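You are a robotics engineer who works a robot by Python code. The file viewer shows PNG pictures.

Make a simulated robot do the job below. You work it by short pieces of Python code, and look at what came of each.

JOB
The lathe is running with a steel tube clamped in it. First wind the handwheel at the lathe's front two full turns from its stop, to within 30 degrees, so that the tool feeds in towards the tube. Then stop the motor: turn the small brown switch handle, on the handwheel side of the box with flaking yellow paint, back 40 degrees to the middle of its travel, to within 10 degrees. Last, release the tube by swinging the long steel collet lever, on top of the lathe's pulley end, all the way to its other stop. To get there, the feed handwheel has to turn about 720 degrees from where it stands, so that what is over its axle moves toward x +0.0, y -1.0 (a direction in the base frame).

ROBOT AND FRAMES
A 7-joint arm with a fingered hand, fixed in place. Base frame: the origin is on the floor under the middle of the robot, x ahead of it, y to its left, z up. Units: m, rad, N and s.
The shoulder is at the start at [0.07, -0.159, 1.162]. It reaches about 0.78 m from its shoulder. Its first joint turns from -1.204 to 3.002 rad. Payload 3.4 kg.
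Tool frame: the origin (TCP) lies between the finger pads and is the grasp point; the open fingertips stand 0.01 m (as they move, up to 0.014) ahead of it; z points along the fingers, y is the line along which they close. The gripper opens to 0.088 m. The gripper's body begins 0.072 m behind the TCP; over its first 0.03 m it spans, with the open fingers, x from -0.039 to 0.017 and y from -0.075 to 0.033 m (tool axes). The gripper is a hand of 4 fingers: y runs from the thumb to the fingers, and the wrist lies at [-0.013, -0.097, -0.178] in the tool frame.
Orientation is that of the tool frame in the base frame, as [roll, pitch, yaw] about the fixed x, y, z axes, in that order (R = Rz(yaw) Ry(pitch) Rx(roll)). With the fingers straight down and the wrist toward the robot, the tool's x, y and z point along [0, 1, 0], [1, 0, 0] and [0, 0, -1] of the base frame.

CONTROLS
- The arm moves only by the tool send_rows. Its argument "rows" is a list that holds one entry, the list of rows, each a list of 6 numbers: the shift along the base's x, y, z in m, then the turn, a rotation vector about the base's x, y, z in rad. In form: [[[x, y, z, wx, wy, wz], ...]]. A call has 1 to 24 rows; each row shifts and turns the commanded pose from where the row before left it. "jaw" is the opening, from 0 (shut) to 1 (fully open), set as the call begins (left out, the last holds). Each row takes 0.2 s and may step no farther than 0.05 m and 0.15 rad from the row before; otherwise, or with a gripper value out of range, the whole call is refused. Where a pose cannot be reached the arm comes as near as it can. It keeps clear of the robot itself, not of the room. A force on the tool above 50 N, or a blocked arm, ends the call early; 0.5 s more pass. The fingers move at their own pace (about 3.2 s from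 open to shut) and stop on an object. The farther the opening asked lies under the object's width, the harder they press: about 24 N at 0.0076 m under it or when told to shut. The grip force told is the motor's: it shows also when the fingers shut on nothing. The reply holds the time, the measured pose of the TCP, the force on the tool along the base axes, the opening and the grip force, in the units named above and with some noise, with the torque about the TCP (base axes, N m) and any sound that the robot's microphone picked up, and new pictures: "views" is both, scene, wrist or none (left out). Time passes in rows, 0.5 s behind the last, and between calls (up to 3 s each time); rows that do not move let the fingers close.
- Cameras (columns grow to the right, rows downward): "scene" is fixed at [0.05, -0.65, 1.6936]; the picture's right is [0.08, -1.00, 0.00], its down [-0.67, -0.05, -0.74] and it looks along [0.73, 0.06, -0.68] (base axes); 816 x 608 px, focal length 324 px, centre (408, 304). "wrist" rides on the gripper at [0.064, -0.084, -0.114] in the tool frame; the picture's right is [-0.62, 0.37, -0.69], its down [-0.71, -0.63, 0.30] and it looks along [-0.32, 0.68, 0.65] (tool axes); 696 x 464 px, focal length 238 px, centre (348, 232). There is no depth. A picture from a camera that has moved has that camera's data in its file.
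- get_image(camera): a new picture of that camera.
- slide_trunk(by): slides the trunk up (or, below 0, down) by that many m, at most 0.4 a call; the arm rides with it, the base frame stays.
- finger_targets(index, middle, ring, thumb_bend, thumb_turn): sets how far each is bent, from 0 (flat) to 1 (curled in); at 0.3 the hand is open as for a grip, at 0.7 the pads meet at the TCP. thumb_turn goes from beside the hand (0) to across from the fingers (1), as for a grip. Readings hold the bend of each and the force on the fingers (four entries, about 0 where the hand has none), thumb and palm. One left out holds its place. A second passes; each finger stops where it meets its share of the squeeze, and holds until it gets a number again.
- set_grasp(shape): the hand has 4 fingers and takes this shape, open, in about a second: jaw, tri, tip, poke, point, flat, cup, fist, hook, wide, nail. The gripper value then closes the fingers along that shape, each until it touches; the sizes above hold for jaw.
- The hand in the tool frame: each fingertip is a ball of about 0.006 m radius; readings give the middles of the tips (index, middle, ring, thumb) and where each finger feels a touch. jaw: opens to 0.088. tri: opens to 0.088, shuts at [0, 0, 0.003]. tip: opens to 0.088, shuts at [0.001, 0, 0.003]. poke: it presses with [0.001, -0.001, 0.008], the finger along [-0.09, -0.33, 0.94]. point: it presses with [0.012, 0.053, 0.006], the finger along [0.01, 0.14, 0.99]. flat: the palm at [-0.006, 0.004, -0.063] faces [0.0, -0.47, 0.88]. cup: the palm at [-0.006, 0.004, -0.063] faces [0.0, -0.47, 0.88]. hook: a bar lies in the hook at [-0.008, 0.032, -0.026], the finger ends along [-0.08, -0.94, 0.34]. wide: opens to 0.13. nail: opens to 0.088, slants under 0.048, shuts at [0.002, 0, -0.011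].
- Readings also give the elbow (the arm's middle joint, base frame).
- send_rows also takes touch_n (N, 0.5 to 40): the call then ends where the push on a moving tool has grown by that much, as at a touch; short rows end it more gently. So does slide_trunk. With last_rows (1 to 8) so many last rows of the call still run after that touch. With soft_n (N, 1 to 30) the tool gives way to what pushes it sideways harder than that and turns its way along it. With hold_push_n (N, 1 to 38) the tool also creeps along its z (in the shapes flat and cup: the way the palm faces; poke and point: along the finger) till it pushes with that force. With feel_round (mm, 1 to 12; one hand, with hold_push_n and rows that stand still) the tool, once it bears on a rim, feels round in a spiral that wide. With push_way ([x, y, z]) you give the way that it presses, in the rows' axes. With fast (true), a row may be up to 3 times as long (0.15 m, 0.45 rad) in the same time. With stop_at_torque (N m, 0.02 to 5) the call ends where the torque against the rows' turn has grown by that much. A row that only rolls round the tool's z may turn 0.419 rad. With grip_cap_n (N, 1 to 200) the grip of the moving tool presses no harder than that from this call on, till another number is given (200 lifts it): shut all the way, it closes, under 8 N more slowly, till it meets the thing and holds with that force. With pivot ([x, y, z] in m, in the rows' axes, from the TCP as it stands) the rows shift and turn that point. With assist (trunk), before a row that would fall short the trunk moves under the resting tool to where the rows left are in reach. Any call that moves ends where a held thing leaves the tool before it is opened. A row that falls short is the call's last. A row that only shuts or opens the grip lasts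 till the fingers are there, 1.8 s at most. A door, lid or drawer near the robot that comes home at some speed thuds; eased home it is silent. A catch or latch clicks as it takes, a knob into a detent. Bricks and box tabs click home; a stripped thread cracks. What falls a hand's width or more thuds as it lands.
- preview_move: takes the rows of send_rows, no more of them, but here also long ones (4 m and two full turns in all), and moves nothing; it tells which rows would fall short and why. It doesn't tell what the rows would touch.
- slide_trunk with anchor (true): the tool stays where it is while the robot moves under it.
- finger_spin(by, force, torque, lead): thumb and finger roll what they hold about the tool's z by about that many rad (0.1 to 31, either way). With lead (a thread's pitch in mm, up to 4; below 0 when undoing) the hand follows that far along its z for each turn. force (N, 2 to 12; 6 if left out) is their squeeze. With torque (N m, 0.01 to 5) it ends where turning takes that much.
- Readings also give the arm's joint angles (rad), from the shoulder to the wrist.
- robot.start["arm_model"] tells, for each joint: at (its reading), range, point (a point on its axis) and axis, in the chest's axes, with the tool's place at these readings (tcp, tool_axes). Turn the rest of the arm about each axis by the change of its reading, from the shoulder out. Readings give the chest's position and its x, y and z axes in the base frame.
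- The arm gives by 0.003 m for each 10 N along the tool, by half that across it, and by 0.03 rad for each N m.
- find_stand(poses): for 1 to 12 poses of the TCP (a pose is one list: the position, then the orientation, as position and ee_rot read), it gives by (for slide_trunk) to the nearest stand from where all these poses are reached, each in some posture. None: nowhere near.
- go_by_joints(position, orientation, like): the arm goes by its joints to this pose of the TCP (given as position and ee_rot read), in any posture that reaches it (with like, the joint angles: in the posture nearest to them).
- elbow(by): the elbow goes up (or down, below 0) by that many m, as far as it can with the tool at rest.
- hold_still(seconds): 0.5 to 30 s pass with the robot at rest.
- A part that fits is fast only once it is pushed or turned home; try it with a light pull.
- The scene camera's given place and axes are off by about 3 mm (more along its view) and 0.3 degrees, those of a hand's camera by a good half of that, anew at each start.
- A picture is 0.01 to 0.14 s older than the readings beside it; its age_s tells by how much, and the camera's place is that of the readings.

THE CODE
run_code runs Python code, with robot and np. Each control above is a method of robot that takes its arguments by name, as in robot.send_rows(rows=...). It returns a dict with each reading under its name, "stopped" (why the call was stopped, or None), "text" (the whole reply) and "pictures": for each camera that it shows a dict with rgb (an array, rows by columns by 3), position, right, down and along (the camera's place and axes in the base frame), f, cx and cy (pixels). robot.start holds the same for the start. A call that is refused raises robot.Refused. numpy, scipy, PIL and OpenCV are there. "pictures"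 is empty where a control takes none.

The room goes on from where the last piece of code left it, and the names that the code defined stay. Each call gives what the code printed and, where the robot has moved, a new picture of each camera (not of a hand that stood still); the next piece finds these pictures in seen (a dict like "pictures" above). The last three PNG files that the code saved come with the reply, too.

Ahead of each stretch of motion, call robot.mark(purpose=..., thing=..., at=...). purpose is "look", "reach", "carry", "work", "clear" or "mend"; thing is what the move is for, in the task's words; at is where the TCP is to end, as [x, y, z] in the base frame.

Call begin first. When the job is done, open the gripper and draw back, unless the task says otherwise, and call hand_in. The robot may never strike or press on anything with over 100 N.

Request:
begin()

```text
The code runs in /workdir/runs/start0.
t: 0.0
position: [0.4131, -0.3646, 1.3958]
ee_rot: [-3.142, 0.0, 1.571]
ft_force: [-0.1, 0.1, 0.5]
torque: [-0.01, -0.03, -0.03]
grip_width: 0.0879
gripper_force: 0.1
shape: jaw
bend: [0.3, 0.3, 0.3, 0.3, 0.97]
finger forces: [0.1, 0.0, 0.1, 0.0, 0.0, 0.0]
fingertips: [[0.0048, 0.0494, 0.0021], [-0.0088, 0.0497, 0.0034], [-0.0232, 0.0494, 0.0002], [0.0006, -0.0503, 0.0016]]
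joint angles: [2.691, -0.103, -1.41, 1.037, -2.033, 1.719, 2.21]
elbow: [0.1977, -0.1586, 1.4132]
trunk travel left (down, up): [-0.784, 0.056]
chest position: [-0.0003, -0.0005, 1.1624]
chest axes: [[1.0, -0.0002, -0.0003], [0.0002, 1.0, 0.0012], [0.0003, -0.0012, 1.0]]
at 0 s; pictures: scene, wrist
```

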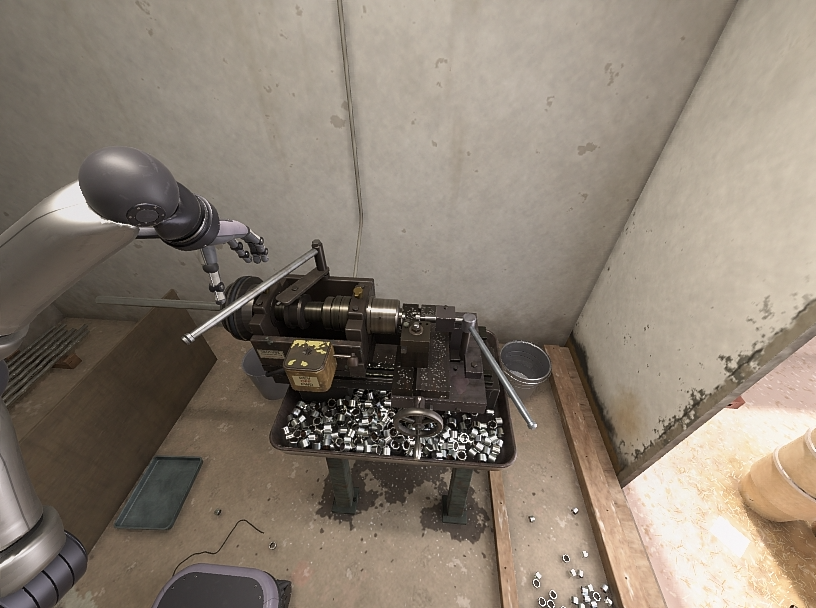

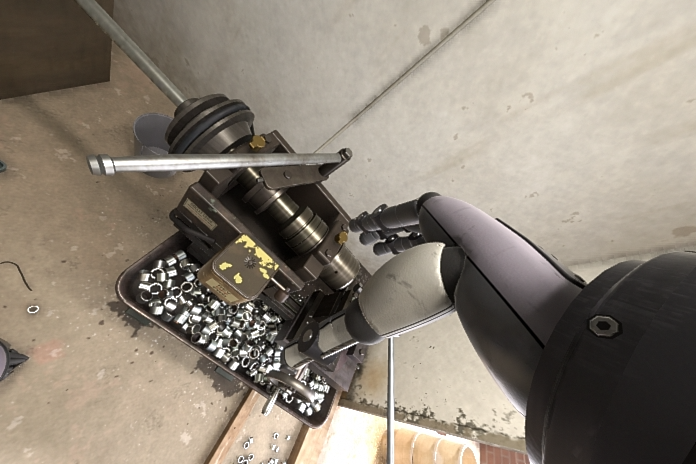

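```python
from PIL import Image
import json
s=robot.start
print(s.keys())
print(s['arm_model'])
P=s['pictures']
for k,v in P.items():
    print(k,{a:b for a,b in v.items() if a!='rgb'})
def crop(img,box,sc,name):
    im=Image.fromarray(np.asarray(img).astype(np.uint8)).crop(box)
    im=im.resize((im.width*sc,im.height*sc),Image.LANCZOS); im.save(name)
crop(P['scene']['rgb'],(170,220,560,490),4,'a.png')
crop(P['wrist']['rgb'],(70,80,420,440),3,'b.png')
```

```text
dict_keys(['stopped', 'text', 't', 'position', 'ee_rot', 'ft_force', 'torque', 'grip_width', 'gripper_force', 'shape', 'bend', 'finger forces', 'fingertips', 'joint angles', 'elbow', 'trunk travel left (down, up)', 'chest position', 'chest axes', 'pictures', 'arm_model'])
{'at': [2.6913, -0.10245, -1.40953, 1.03725, -2.03244, 1.71845, 2.20924], 'range': [[-1.15192, 2.96706], [-0.40143, 2.56563], [-2.56563, 2.56563], [0.03491, 2.51327], [-2.86234, 2.86234], [-2.00713, 2.00713], [-3.00197, 3.00197]], 'point': [[0.0696, -0.0908, 0.0004], [0.0696, -0.1574, 0.0005], [0.1059, -0.1487, 0.0756], [0.196, -0.1566, 0.2516], [0.2397, -0.2139, 0.3177], [0.3157, -0.3715, 0.4121], [0.3488, -0.3716, 0.3682]], 'axis': [[0.0, -1.0, 0.0012], [0.9005, -0.0005, -0.4349], [0.4326, 0.1033, 0.8957], [0.8817, 0.1592, -0.4442], [0.3823, -0.7928, 0.4746], [0.6404, 0.5976, 0.4824], [0.6026, -0.0016, -0.798]], 'slides': [False, False, False, False, False, False, False], 'tcp': [0.4127, -0.3593, 0.2343], 'tool_axes': [[-0.0007, 1.0, -0.0025], [1.0, 0.0007, 0.001], [0.001, -0.0025, -1.0]]}
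scene {'position': array([ 0.05  , -0.65  ,  1.6936]), 'right': array([ 0.0768, -0.997 ,  0.    ]), 'down': array([-0.6742, -0.052 , -0.7367]), 'along': array([ 0.7345,  0.0566, -0.6762]), 'f': 323.7, 'cx': 408.0, 'cy': 304.0, 'age_s': 0.046}
wrist {'position': array([ 0.3292, -0.2975,  1.5105]), 'right': array([ 0.3685, -0.6188,  0.6937]), 'down': array([-0.6285, -0.7157, -0.3045]), 'along': array([ 0.6849, -0.3238, -0.6527]), 'f': 237.8, 'cx': 348.0, 'cy': 232.0, 'age_s': 0.024}
at 0 s; pictures: a.png, b.png
```

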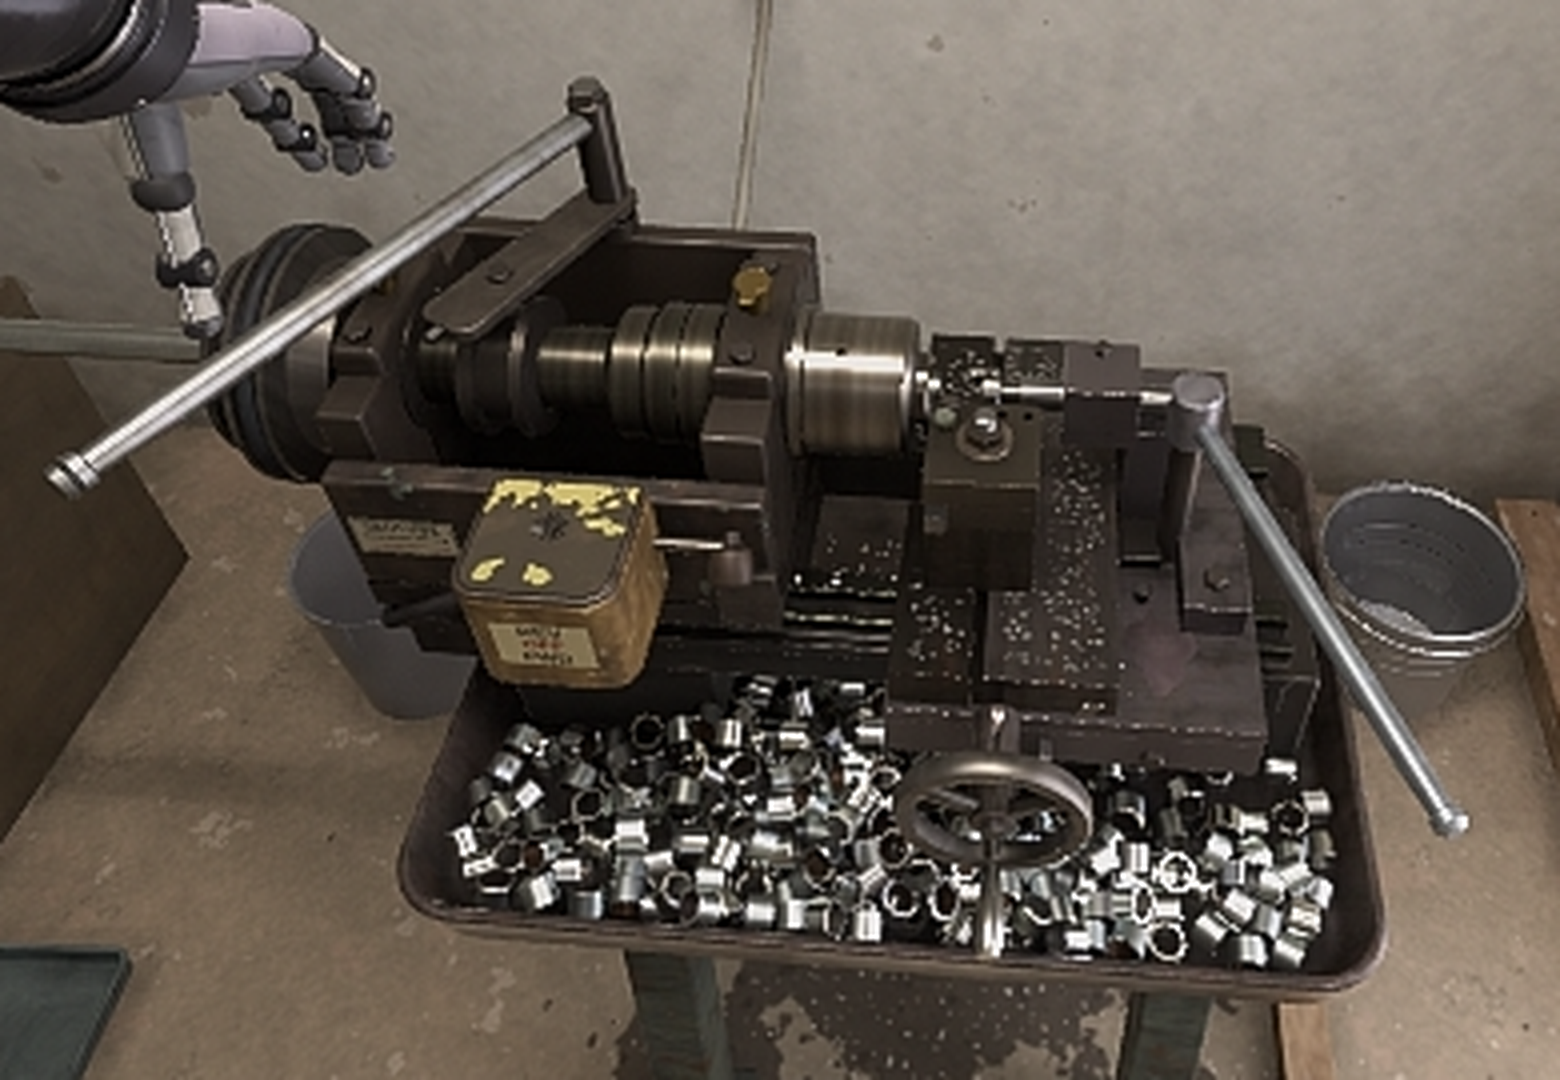

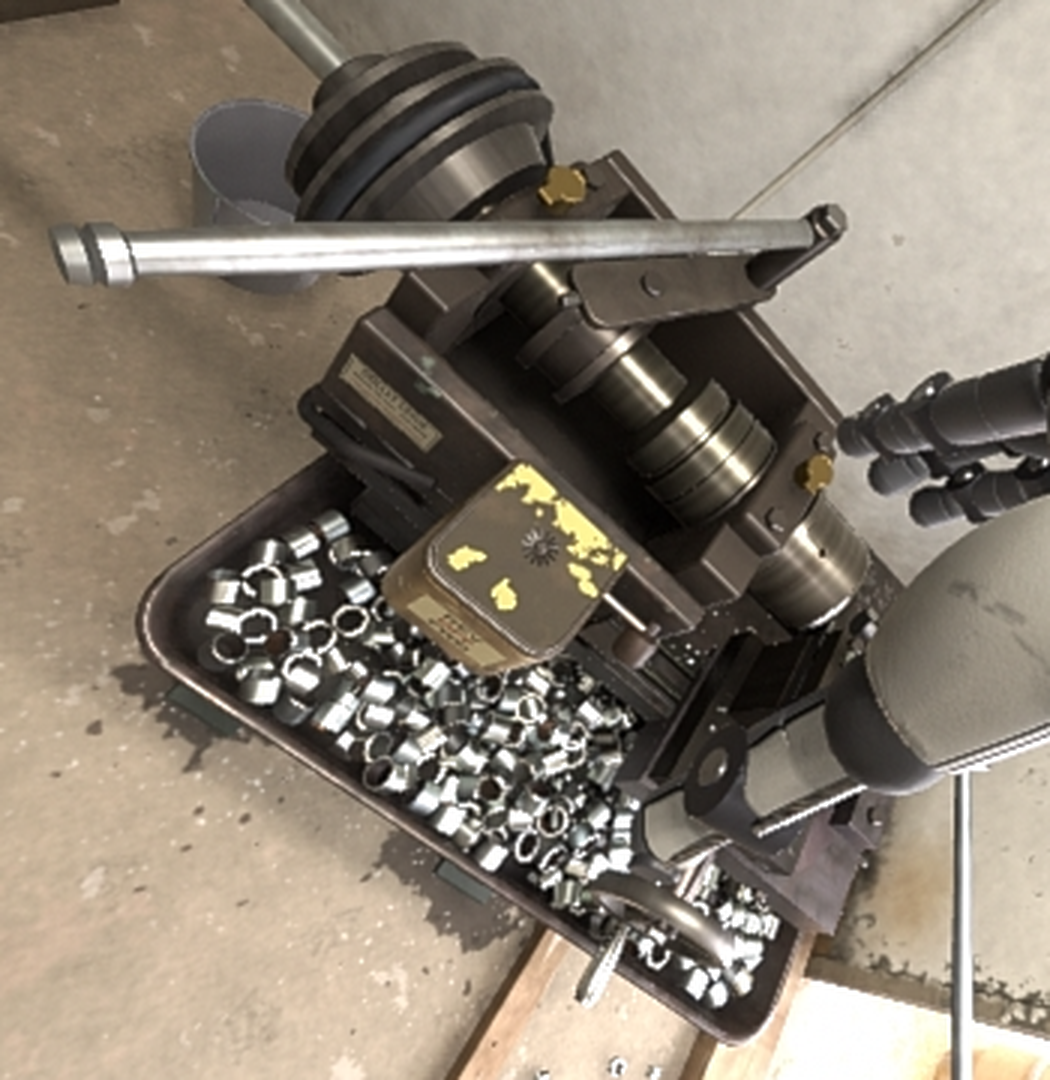

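```python
S0=P['scene'];W0=P['wrist']
from PIL import ImageDraw
def zoom(pic,box,sc,name,step=10,pts=None):
    img=pic['rgb'] if isinstance(pic,dict) else pic
    im=Image.fromarray(np.asarray(img).astype(np.uint8)).crop(box)
    im=im.resize((im.width*sc,im.height*sc),Image.BICUBIC)
    d=ImageDraw.Draw(im)
    for x in range((box[0]//step+1)*step,box[2],step):
        X=(x-box[0])*sc; d.line([(X,0),(X,8)],fill=(255,255,0)); d.text((X+2,8),str(x),fill=(255,255,0))
    for y in range((box[1]//step+1)*step,box[3],step):
        Y=(y-box[1])*sc; d.line([(0,Y),(8,Y)],fill=(255,255,0)); d.text((10,Y-4),str(y),fill=(255,255,0))
    if pts is not None:
        for p in pts:
            X=(p[0]-box[0])*sc;Y=(p[1]-box[1])*sc
            d.ellipse([X-2,Y-2,X+2,Y+2],outline=(255,0,0))
    im.save(name)
def avg(cam,n=8):
    ps=[robot.get_image(camera=cam) for i in range(n)]
    ps=[p['pictures'][cam] for p in ps]
    q=dict(ps[-1]); q['rgb']=np.mean([np.asarray(p['rgb'],float) for p in ps],0)
    return q
SA=avg('scene');WA=avg('wrist')
zoom(SA,(380,385,460,470),12,'a.png')
zoom(WA,(250,355,335,425),12,'b.png')
zoom(SA,(275,330,375,400),12,'c.png')
```

```text
at 5 s; pictures: a.png, b.png, c.png
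```

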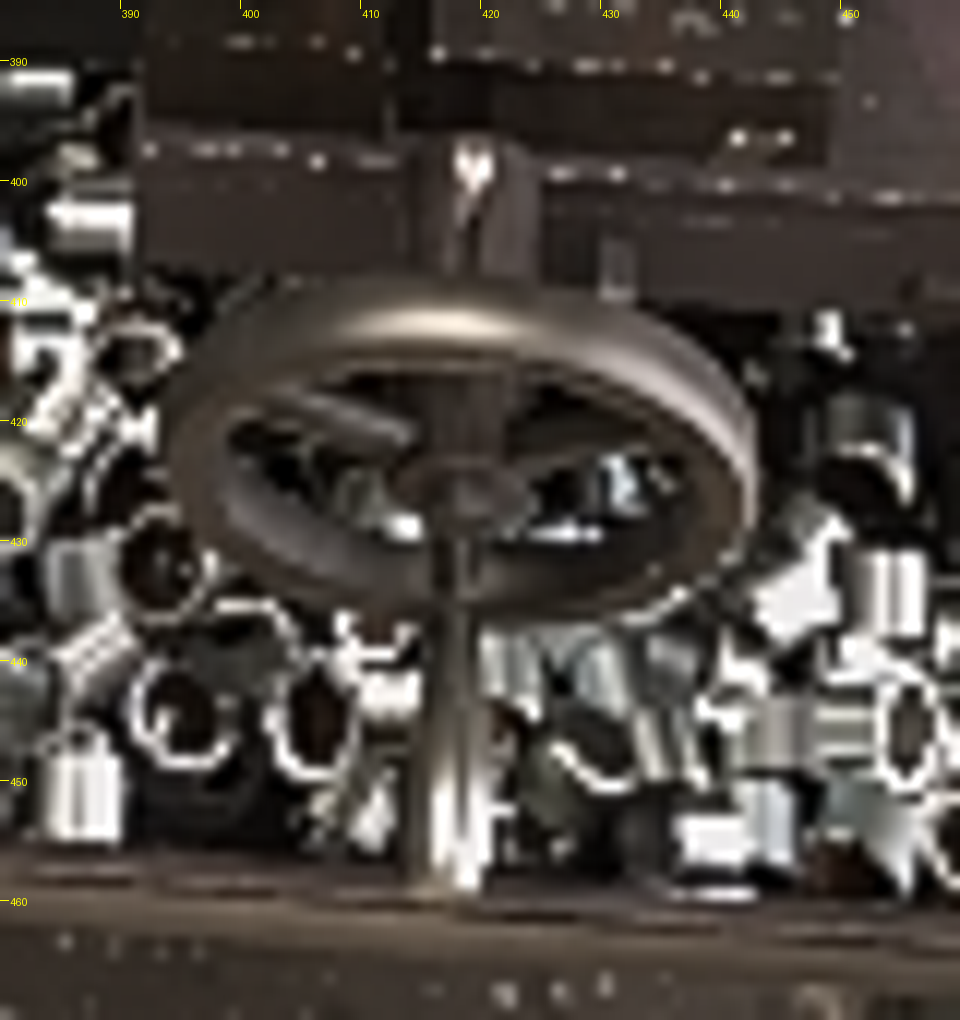

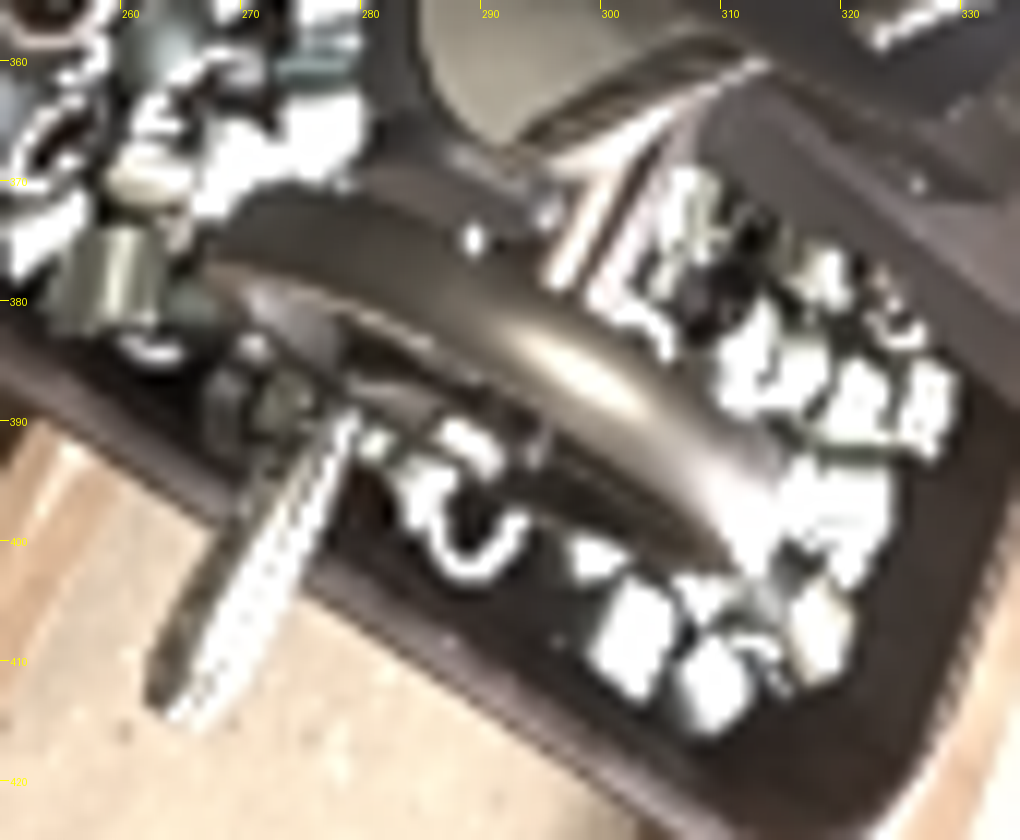

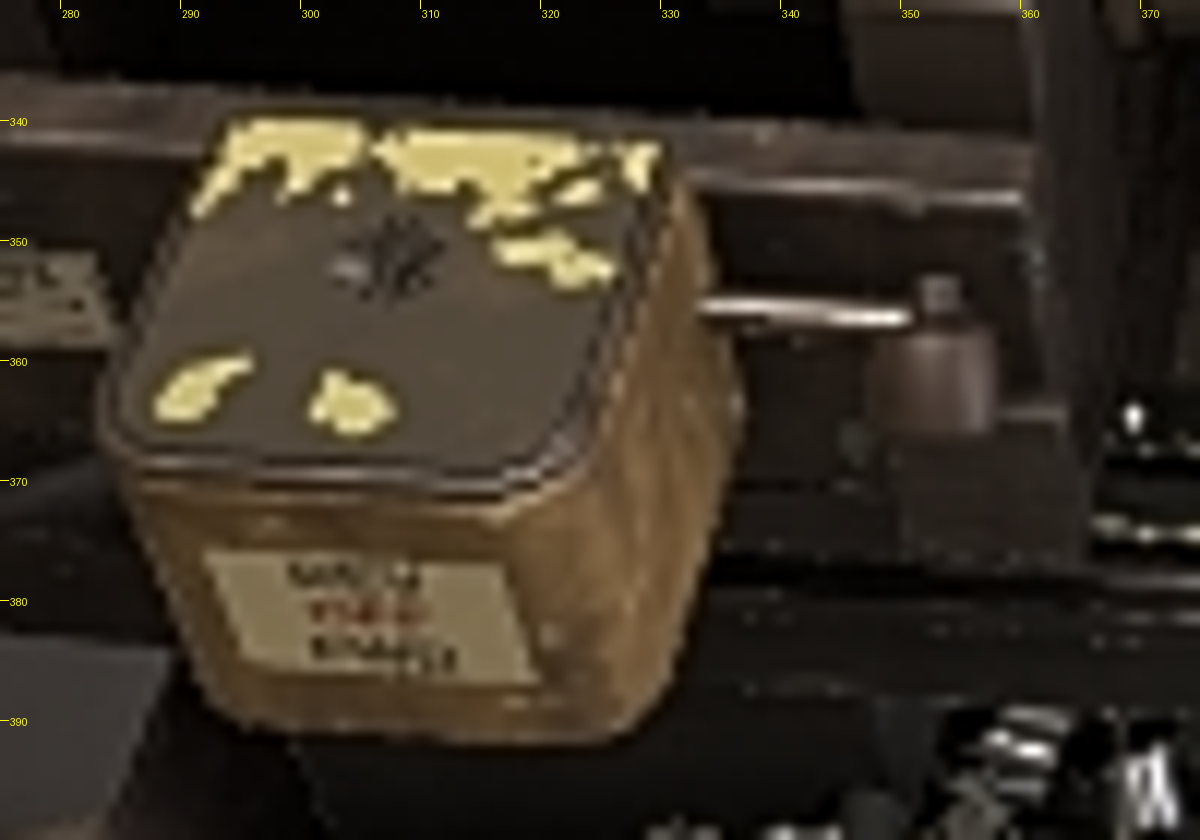

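```python
zoom(WA,(190,225,305,315),10,'a.png')
zoom(SA,(175,230,335,355),8,'b.png')
zoom(WA,(80,125,365,215),5,'c.png')
```

```text
at 5 s; pictures: a.png, b.png, c.png
```

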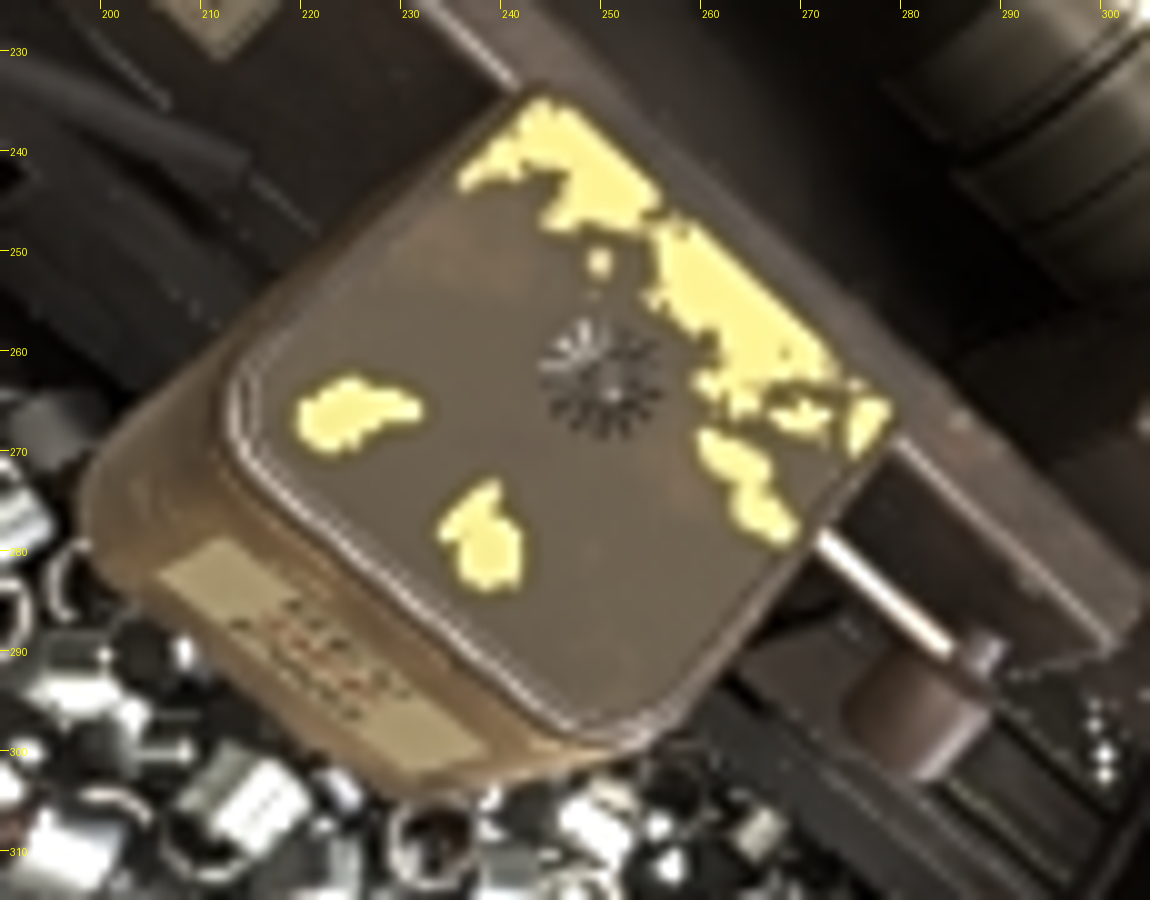

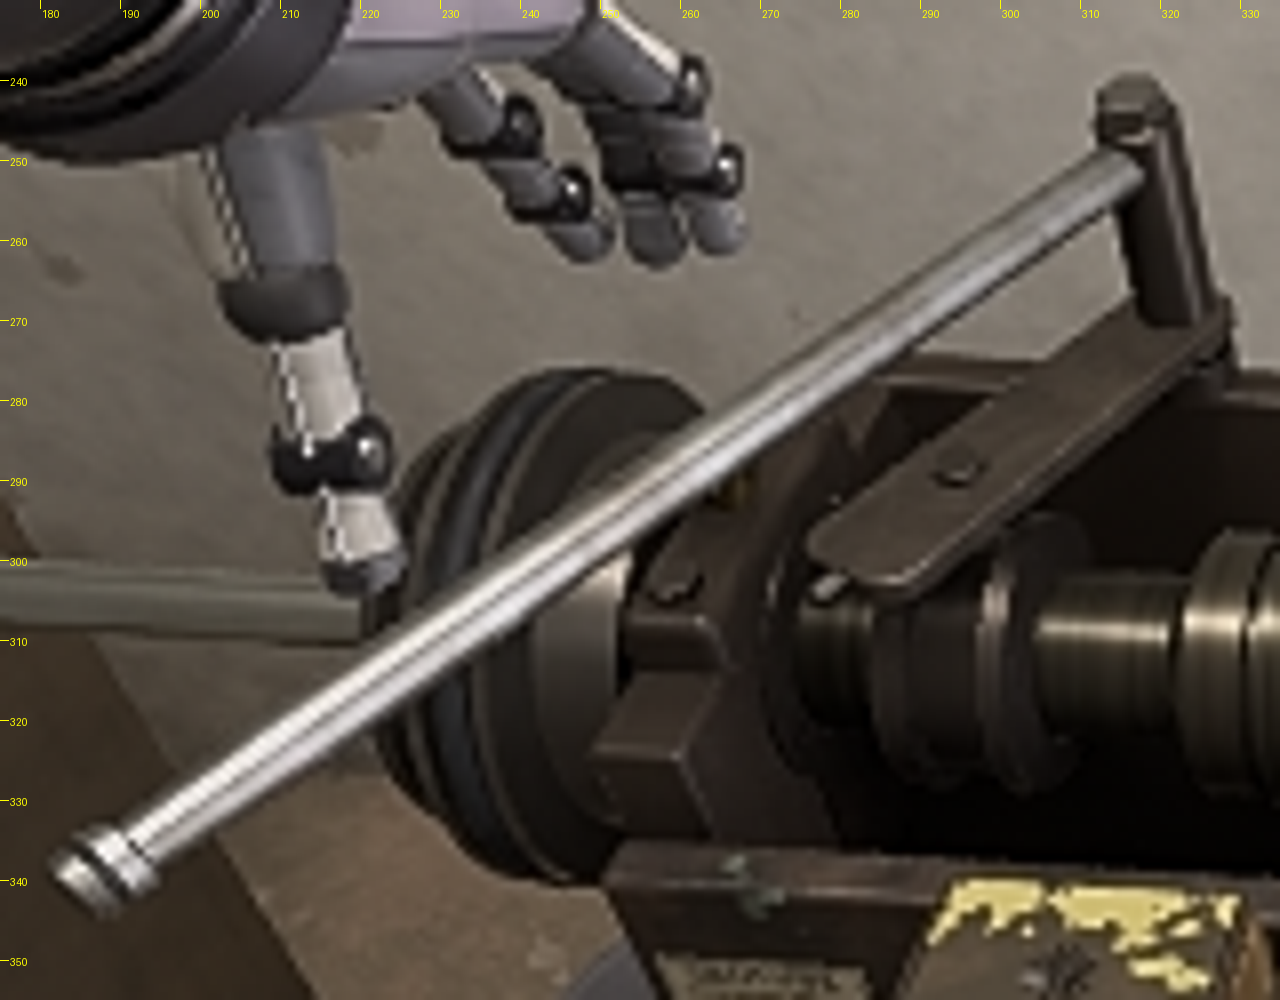

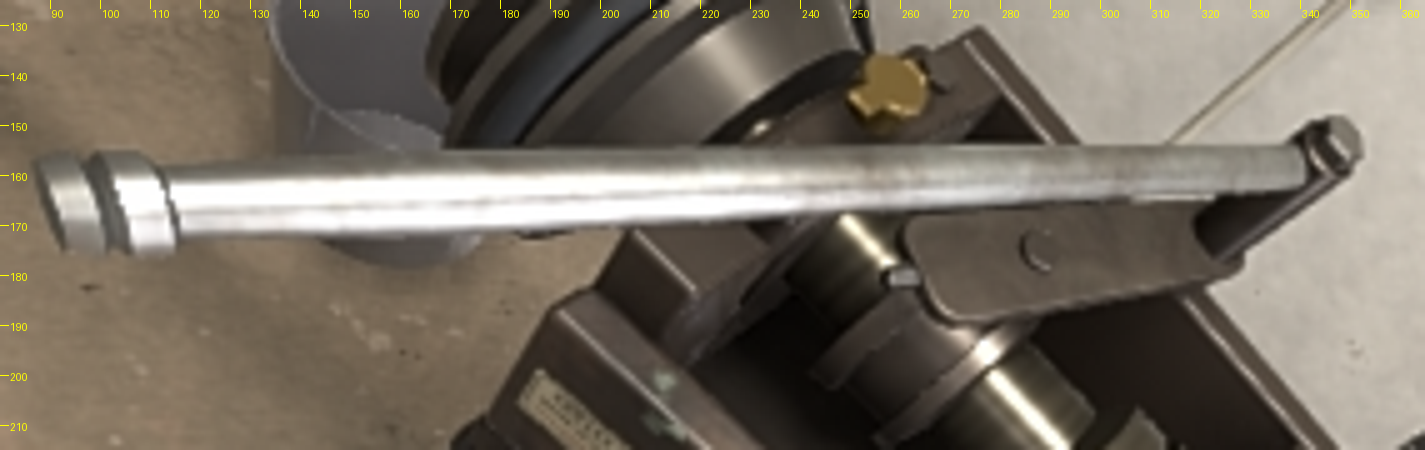

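```python
np.set_printoptions(precision=4,suppress=True,linewidth=150)
def ray(p,uv):
    d=p['along']+p['right']*(uv[0]-p['cx'])/p['f']+p['down']*(uv[1]-p['cy'])/p['f']
    return np.array(p['position']),d/np.linalg.norm(d)
def proj(p,X):
    d=np.asarray(X)-p['position']
    z=d@p['along']
    return np.stack([p['cx']+p['f']*(d@p['right'])/z,p['cy']+p['f']*(d@p['down'])/z],-1)
def tri(*obs):
    A=np.zeros((3,3));b=np.zeros(3)
    for p,uv in obs:
        o,d=ray(p,uv);M=np.eye(3)-np.outer(d,d);A+=M;b+=M@o
    X=np.linalg.solve(A,b)
    return X,[np.round(proj(p,X)-uv,1) for p,uv in obs]
F={'crank tip':((417,459),(264.8,414.3)),
'crank base':((417.6,435.5),(278,388)),
'hub':((418,426),(290,389)),
'yellow dot':((303.5,346.3),(250,251)),
'yellow blob':((304.2,363.7),(238.3,279.2)),
'yellow TL':((294.6,340),(244.3,234.8)),
'yellow TR':((329.8,342.2),(279,265.5)),
'label TL':((292,375.8),(212.3,278.7)),
'label TR':((317,377),(238.8,299.3)),
'label BR':((320,387),(231,302.3)),
'label BL':((295.8,385.7),(205.7,282.5)),
'sw shaft in':((333.5,355.4),(272,278.8)),
'sw shaft out':((350.7,356.4),(285,290)),
'sw nub':((353.3,354.3),(288.3,290.3)),
'sw body':((352.8,361.5),(281.6,296.3)),
'sw tip':((352.7,366),(277.6,300.3)),
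'post top':((316.7,242),(347.3,152.6)),
'lever end':((184.7,340.5),(90.5,165)),
'lever neck':((192.5,336),(114,165)),
'lever root':((315,251),(341,158.5)),
'pin':((294.8,288.2),(288,174.5)),
}
T={}
for k,(a,b) in F.items():
    X,e=tri((SA,a),(WA,b));T[k]=X;print(k,X,e)
```

```text
crank tip [ 0.3683 -0.6475  0.905 ] [array([ 0.3, -0.5]), array([-0.5,  0.3])]
crank base [ 0.4231 -0.6453  0.9074] [array([ 0., -0.]), array([ 0., -0.])]
hub [ 0.4258 -0.6459  0.9547] [array([ 0.4, -0.7]), array([-0.7,  0.5])]
yellow dot [ 0.5467 -0.3533  1.0769] [array([ 0.1, -0.1]), array([-0.2,  0.1])]
yellow blob [ 0.4929 -0.3723  1.0789] [array([-0.1,  0.1]), array([ 0.2, -0.1])]
yellow TL [ 0.5632 -0.3251  1.078 ] [array([-0.1,  0.1]), array([ 0.2, -0.1])]
yellow TR [ 0.5652 -0.4148  1.0771] [array([ 0.2, -0.3]), array([-0.4,  0.2])]
label TL [ 0.4749 -0.3429  1.053 ] [array([-0.1,  0.1]), array([ 0.3, -0.1])]
label TR [ 0.4766 -0.4021  1.0519] [array([-0.2,  0.2]), array([ 0.4, -0.1])]
label BR [ 0.4754 -0.4027  1.013 ] [array([-0.,  0.]), array([ 0., -0.])]
label BL [ 0.4747 -0.3429  1.0129] [array([ 0.1, -0.1]), array([-0.1,  0. ])]
sw shaft in [ 0.5444 -0.4262  1.0536] [array([ 0.4, -0.7]), array([-0.9,  0.4])]
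sw shaft out [ 0.5502 -0.467   1.0449] [array([ 0.2, -0.4]), array([-0.5,  0.3])]
sw nub [ 0.554  -0.4729  1.0481] [array([ 0.1, -0.1]), array([-0.1,  0.1])]
sw body [ 0.5402 -0.4728  1.0359] [array([-0.,  0.]), array([ 0.1, -0. ])]
sw tip [ 0.5314 -0.4734  1.0286] [array([-0.1,  0.2]), array([ 0.2, -0.1])]
post top [ 0.7995 -0.3406  1.2185] [array([-0. , -0.4]), array([-0.4,  0.3])]
lever end [ 0.4401 -0.17    1.2018] [array([-1.4,  0.7]), array([3.9, 0.4])]
lever neck [ 0.4559 -0.1763  1.1986] [array([-0.9,  0.6]), array([2.6, 0.2])]
lever root [ 0.7764 -0.3406  1.2079] [array([-0. , -1.5]), array([-1.4,  1.2])]
pin [ 0.6982 -0.2938  1.135 ] [array([ 0.1, -0.5]), array([-0.6,  0.3])]
at 5 s; pictures: none, as the robot has not moved
```

```python
def circ(c,r,n=48):
    a=np.linspace(0,2*np.pi,n,endpoint=False)
    return np.array(c)+r*np.stack([0*a,np.cos(a),np.sin(a)],1)
c=np.array([0.425,-0.6465,0.957])
pts=np.vstack([circ(c,0.059),circ(c,0.046),c[None]])
zoom(SA,(380,385,460,470),12,'a.png',pts=proj(SA,pts))
zoom(WA,(100,240,420,464),4,'b.png',pts=proj(WA,pts))
zoom(SA,(260,290,550,480),5,'c.png')
```

```text
at 5 s; pictures: a.png, b.png, c.png
```

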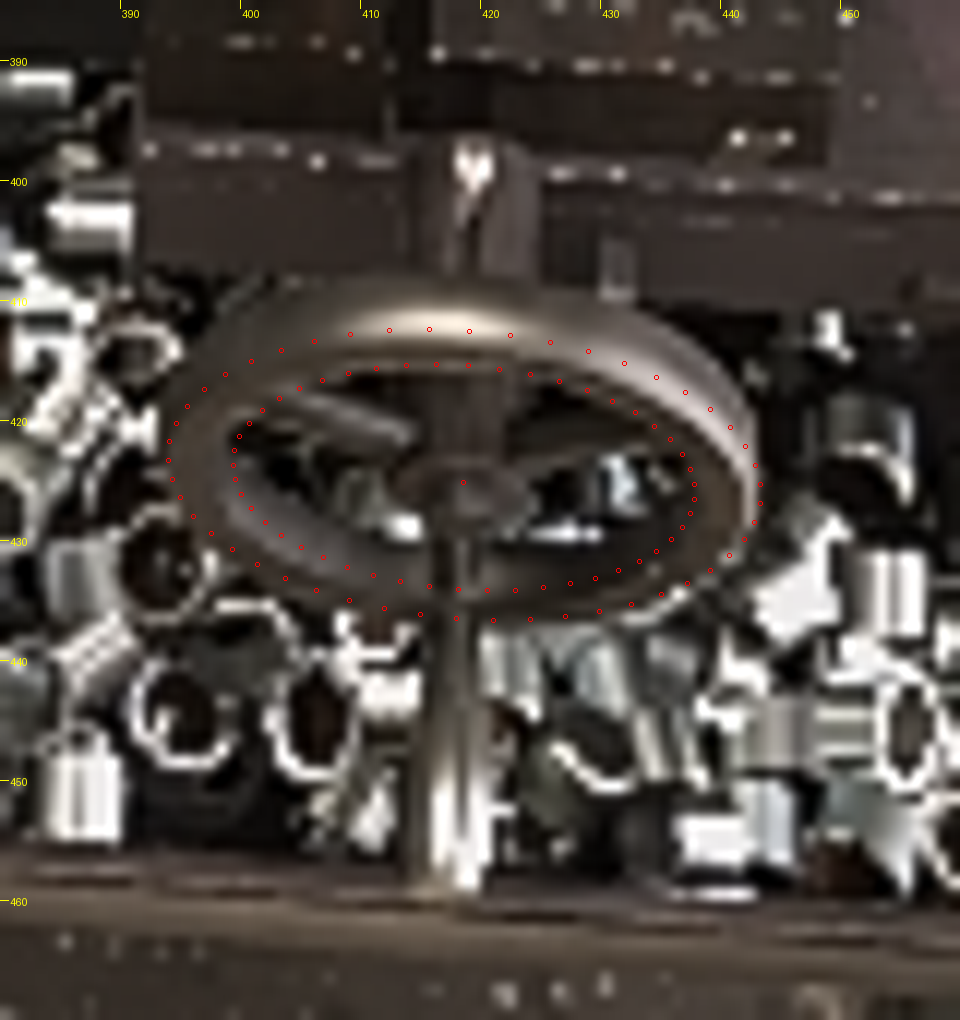

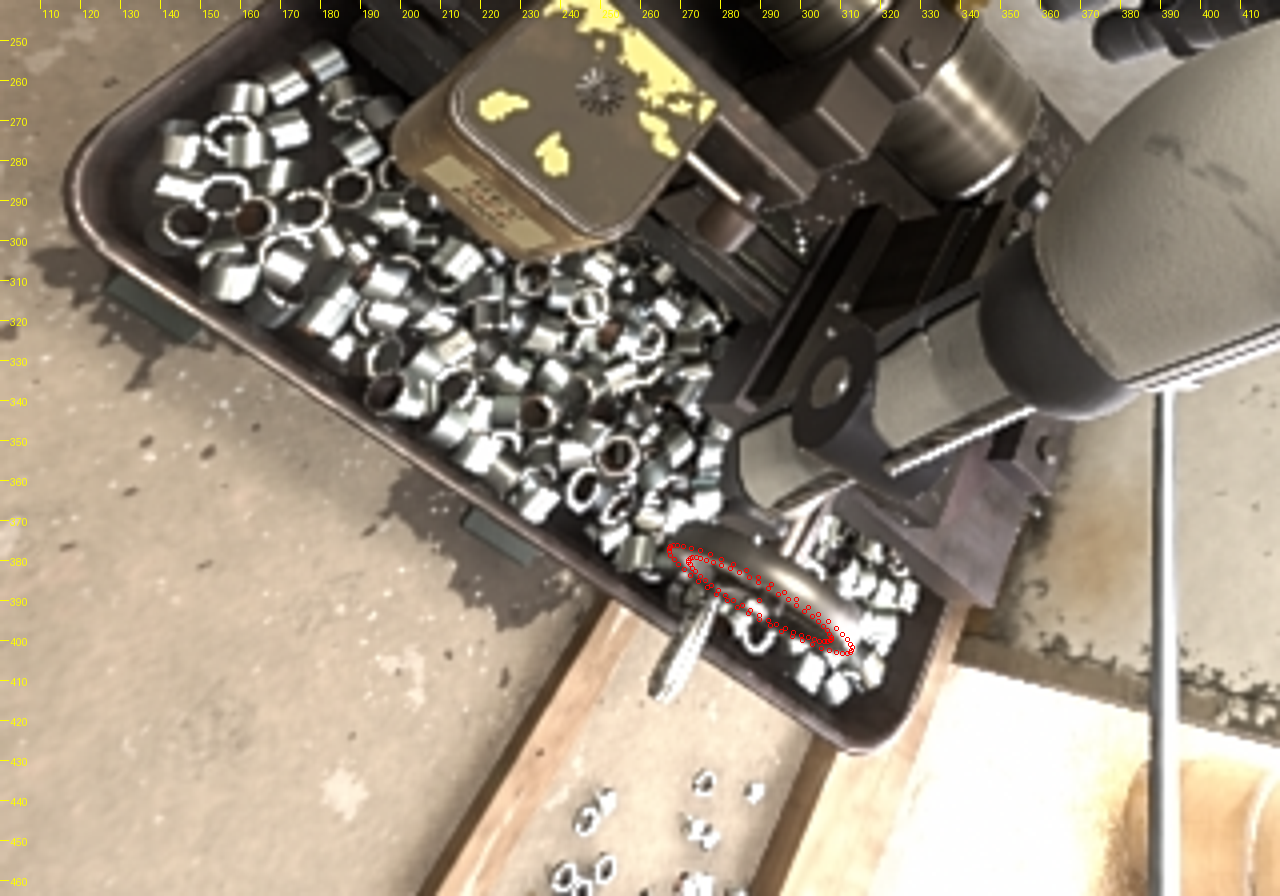

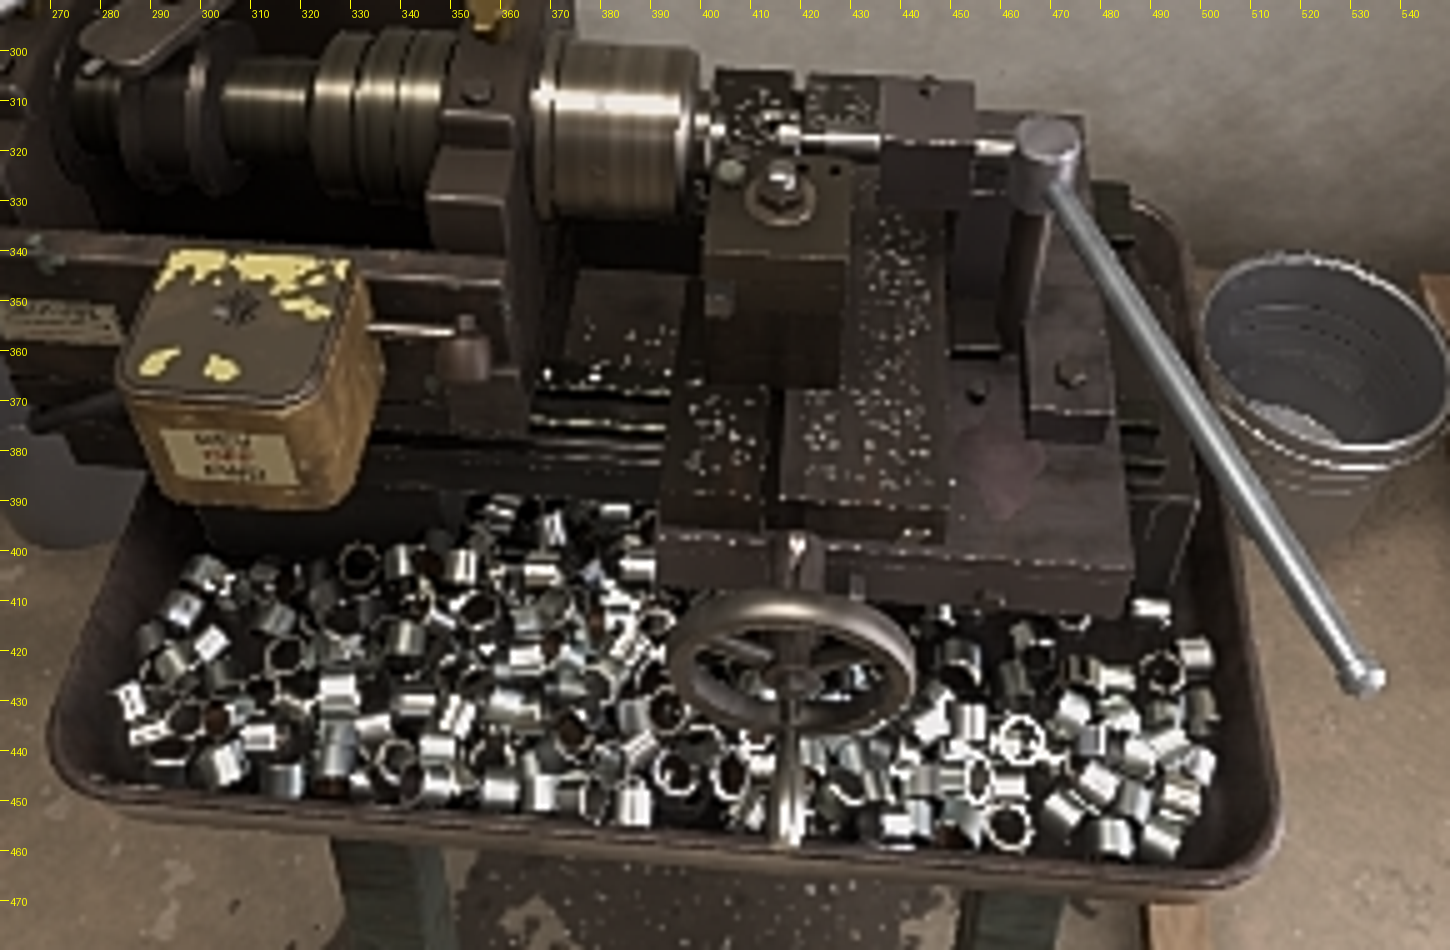

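```python
from scipy.spatial.transform import Rotation as Rot, Slerp
def plane(p,a,b):
    o,d1=ray(p,a);_,d2=ray(p,b);n=np.cross(d1,d2);return o,n/np.linalg.norm(n)
def hit(p,uv,pl):
    o,d=ray(p,uv);return o+d*((np.array(pl[0])-o)@pl[1])/(d@pl[1])
pl=plane(WA,(140,312.5),(300,421))
print('tray',hit(SA,(290,449.5),pl),hit(SA,(490,466.5),pl))
pl=plane(WA,(391,340),(391,460))
print('tail lever',hit(SA,(471,329),pl),hit(SA,(533,425),pl))
AM=s['arm_model']
def fk(q,chest=np.array([0,0,1.1624])):
    R=np.eye(3);t=np.zeros(3);pts=[]
    for i in range(7):
        p=np.array(AM['point'][i]);a=np.array(AM['axis'][i]);a=a/np.linalg.norm(a)
        pts.append(R@p+t+chest)
        Ri=Rot.from_rotvec(a*(q[i]-AM['at'][i])).as_matrix()
        t=R@(p-Ri@p)+t;R=R@Ri
    return R@np.array(AM['tcp'])+t+chest,R@np.array(AM['tool_axes']).T,np.array(pts)
def Rof(r): return Rot.from_euler('xyz',r['ee_rot']).as_matrix()
def Ryz(y,z):
    z=np.array(z,float);z/=np.linalg.norm(z);y=np.array(y,float);y-=z*(y@z);y/=np.linalg.norm(y)
    return np.stack([np.cross(y,z),y,z],1)
def eul(R): return Rot.from_matrix(R).as_euler('xyz').tolist()
def rows_of(poses):
    out=[]
    for (p0,R0),(p1,R1) in zip(poses[:-1],poses[1:]):
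        out.append(list(map(float,np.r_[np.array(p1)-p0,Rot.from_matrix(R1@R0.T).as_rotvec()])))
    return out
p0=np.array(s['position']);R0=Rof(s)
Rc=Ryz([0,-1,0],[1,0,0])
print(Rc, np.degrees(np.linalg.norm(Rot.from_matrix(Rc@R0.T).as_rotvec())))
poses=[(p0,R0),(np.array([0.32,-0.646,0.906]),Rc),(np.array([0.385,-0.646,0.906]),Rc)]
for a in np.radians(np.arange(45,361,45)):
    poses.append((np.array([0.385,-0.646+0.051*np.sin(a),0.957-0.051*np.cos(a)]),Rc))
print(robot.preview_move(rows=[rows_of(poses)])['text'])
```

```text
tray [ 0.4075 -0.2985  0.801 ] [ 0.4059 -0.8402  0.7975]
tail lever [ 0.6125 -0.7641  1.1023] [ 0.3653 -0.8641  1.1078]
[[-0.  0.  1.]
 [ 0. -1.  0.]
 [ 1.  0.  0.]] 119.99326277333029
every row is in reach
fingertips at the last pose, as now bent (base frame): [[0.387, -0.691, 0.911], [0.388, -0.692, 0.897], [0.385, -0.692, 0.883], [0.386, -0.592, 0.906]]
at 8 s; pictures: scene, wrist
```

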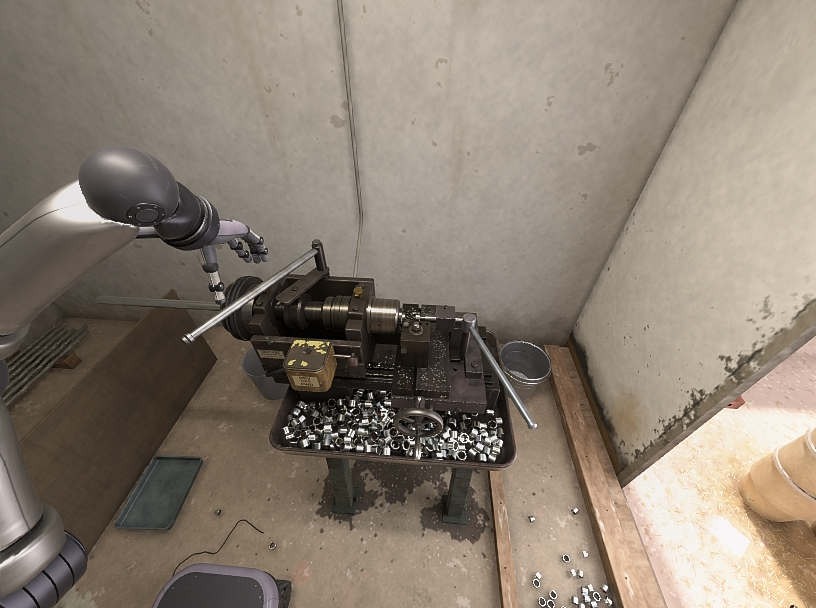

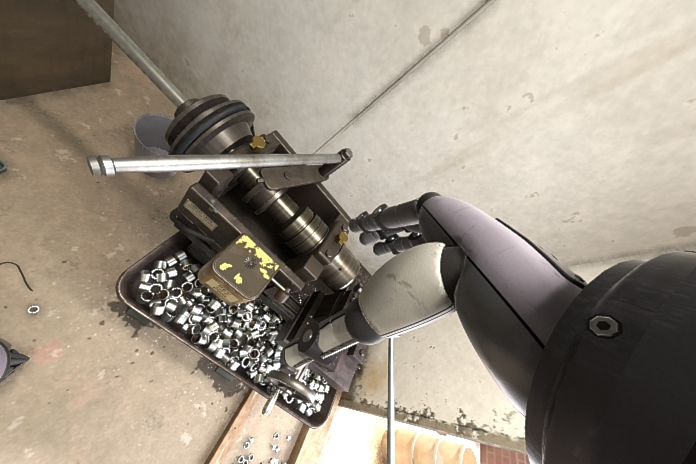

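```python
def bez(ps,t):
    ps=[np.array(p,float) for p in ps]
    while len(ps)>1: ps=[a+(b-a)*t for a,b in zip(ps[:-1],ps[1:])]
    return ps[0]
ss=lambda t:(lambda u:u*u*(3-2*u))(np.clip(t,0,1))
def path(ps,Ra,Rb,n,rot=(0,1)):
    w=Rot.from_matrix(Rb@Ra.T).as_rotvec()
    tt=np.linspace(0,1,400);pp=np.array([bez(ps,t) for t in tt]);L=np.r_[0,np.cumsum(np.linalg.norm(np.diff(pp,axis=0),axis=1))]
    out=[]
    for i in range(n+1):
        u=ss(i/n);t=np.interp(u*L[-1],L,tt)
        out.append((bez(ps,t),Rot.from_rotvec(w*ss((i/n-rot[0])/(rot[1]-rot[0]))).as_matrix()@Ra))
    return out
def ik_step(q,p,R,chest=np.array([0,0,1.1624])):
    q=np.array(q,float);lo,hi=np.array(AM['range']).T
    for it in range(40):
        x,Rx,_=fk(q,chest);e=np.r_[p-x,Rot.from_matrix(R@Rx.T).as_rotvec()]
        if np.linalg.norm(e)<1e-4:break
        J=np.zeros((6,7))
        for i in range(7):
            d=q.copy();d[i]+=1e-5;x2,R2,_=fk(d,chest);J[:,i]=np.r_[x2-x,Rot.from_matrix(R2@Rx.T).as_rotvec()]/1e-5
        q=np.clip(q+J.T@np.linalg.solve(J@J.T+1e-4*np.eye(6),e),lo,hi)
    return q,np.linalg.norm(e)
pa=path([p0,[0.34,-0.52,1.22],[0.28,-0.646,0.93],[0.335,-0.646,0.908]],R0,Rc,24)
q=s['joint angles']
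for i,(p,R) in enumerate(pa):
    q,e=ik_step(q,p,R)
    if i%3==0: print(p,q.round(2),fk(q)[2][3],round(e,4))
rw=np.array(rows_of(pa));print(np.linalg.norm(rw[:,:3],axis=1).max(),np.linalg.norm(rw[:,3:],axis=1).max())
pv=robot.preview_move(rows=[rw.tolist()]);print(pv)
```

```text
[ 0.4131 -0.3646  1.3958] [ 2.69 -0.08 -1.41  1.02 -2.03  1.72  2.21] [ 0.1967 -0.1618  1.4136] 0.0001
[ 0.4057 -0.3802  1.3776] [ 2.7  -0.1  -1.42  1.17 -2.01  1.65  2.17] [ 0.1926 -0.1577  1.4157] 0.0
[ 0.3873 -0.4195  1.3277] [ 2.74 -0.08 -1.42  1.46 -1.91  1.5   2.07] [ 0.1833 -0.1637  1.4199] 0.0
[ 0.3637 -0.471   1.2533] [ 2.79  0.06 -1.41  1.72 -1.73  1.34  1.92] [ 0.1689 -0.2034  1.4218] 0.0
[ 0.3403 -0.5254  1.1639] [ 2.86  0.36 -1.39  1.86 -1.48  1.25  1.74] [ 0.1445 -0.2831  1.4029] 0.0
[ 0.3221 -0.5756  1.071 ] [ 2.93  0.76 -1.36  1.81 -1.24  1.25  1.61] [ 0.1146 -0.3699  1.3413] 0.0
[ 0.3137 -0.6158  0.9871] [ 2.97  1.13 -1.32  1.63 -1.07  1.27  1.62] [ 0.093  -0.4219  1.2552] 0.0001
[ 0.3201 -0.6408  0.9265] [ 2.97  1.4  -1.22  1.42 -0.97  1.23  1.66] [ 0.0831 -0.4375  1.1827] 0.0001
[ 0.335 -0.646  0.908] [ 2.97  1.5  -1.13  1.35 -0.95  1.18  1.65] [ 0.081  -0.4382  1.1565] 0.0001
0.03641243501415483 0.1305893531866187
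{'stopped': None, 'text': 'every row is in reach\nfingertips at the last pose, as now bent (base frame): [[0.337, -0.692, 0.913], [0.338, -0.693, 0.899], [0.335, -0.693, 0.885], [0.336, -0.593, 0.908]]', 'every row is in reach': '', 'fingertips at the last pose, as now bent (base frame)': [[0.337, -0.692, 0.913], [0.338, -0.693, 0.899], [0.335, -0.693, 0.885], [0.336, -0.593, 0.908]], 'pictures': {}}
at 11 s; pictures: scene, wrist
```

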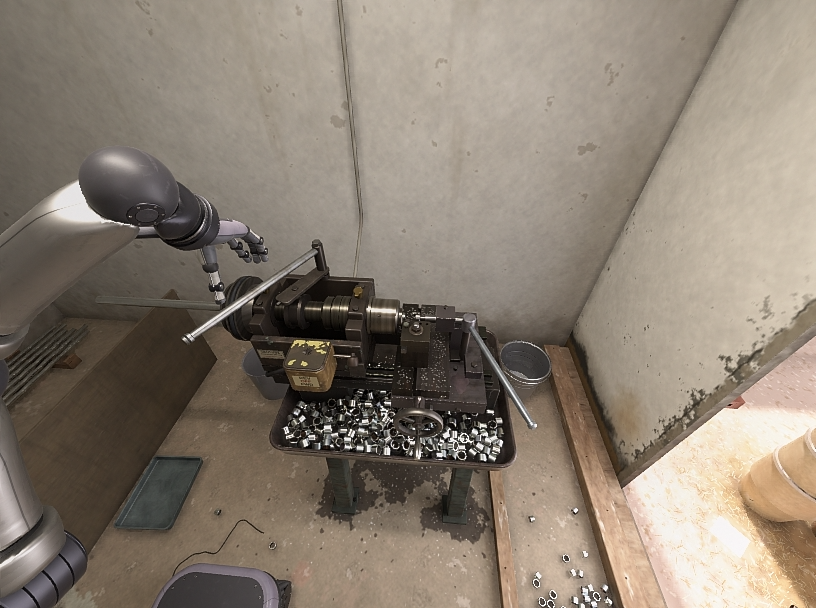

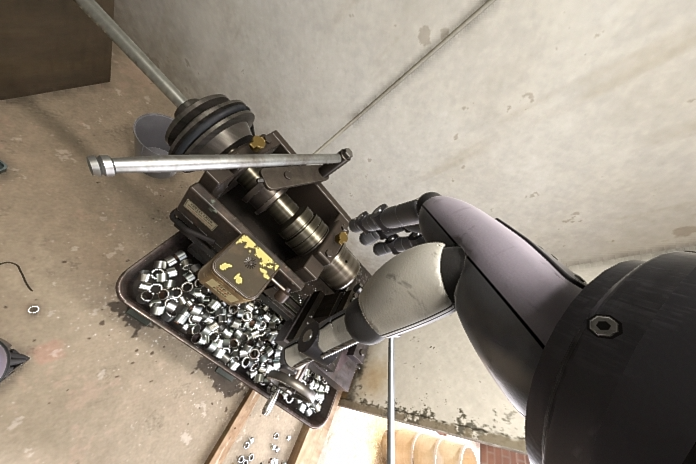

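```python
robot.mark(purpose="reach",thing="handwheel's crank handle",at=[0.388,-0.646,0.908])
r=robot.send_rows(rows=[rw.tolist()],jaw=0.5)
print(r['text'])
W1=avg('wrist',4);S1=avg('scene',4)
pts=np.vstack([circ(c,0.059),circ(c,0.046),c[None],T['crank tip'][None],T['crank base'][None]])
zoom(W1,(150,100,450,350),4,'a.png',step=20,pts=proj(W1,pts))
```

```text
t: 17.5
position: [0.3342, -0.644, 0.9069]
ee_rot: [-2.506, -1.566, -0.637]
ft_force: [0.3, 0.4, -0.4]
torque: [0.0, -0.01, -0.02]
grip_width: 0.0434
gripper_force: 0.0
shape: jaw
bend: [0.5, 0.5, 0.5, 0.51, 1.0]
finger forces: [0.0, 0.0, 0.0, 0.0, 0.0, 0.0]
fingertips: [[0.0047, 0.0281, 0.0036], [-0.0086, 0.0285, 0.0031], [-0.0227, 0.0298, -0.0001], [0.0006, -0.0287, 0.0036]]
joint angles: [2.651, 1.456, -0.866, 1.386, -0.894, 1.222, 1.653]
elbow: [0.0907, -0.4392, 1.1626]
joints allow a turn about the tool's z of: [0.873, -0.873]
trunk travel left (down, up): [-0.784, 0.056]
chest position: [0.0006, -0.0017, 1.163]
chest axes: [[1.0, 0.0, 0.0002], [0.0, 1.0, 0.0021], [-0.0002, -0.0021, 1.0]]
at 19 s; pictures: scene, wrist, a.png
```

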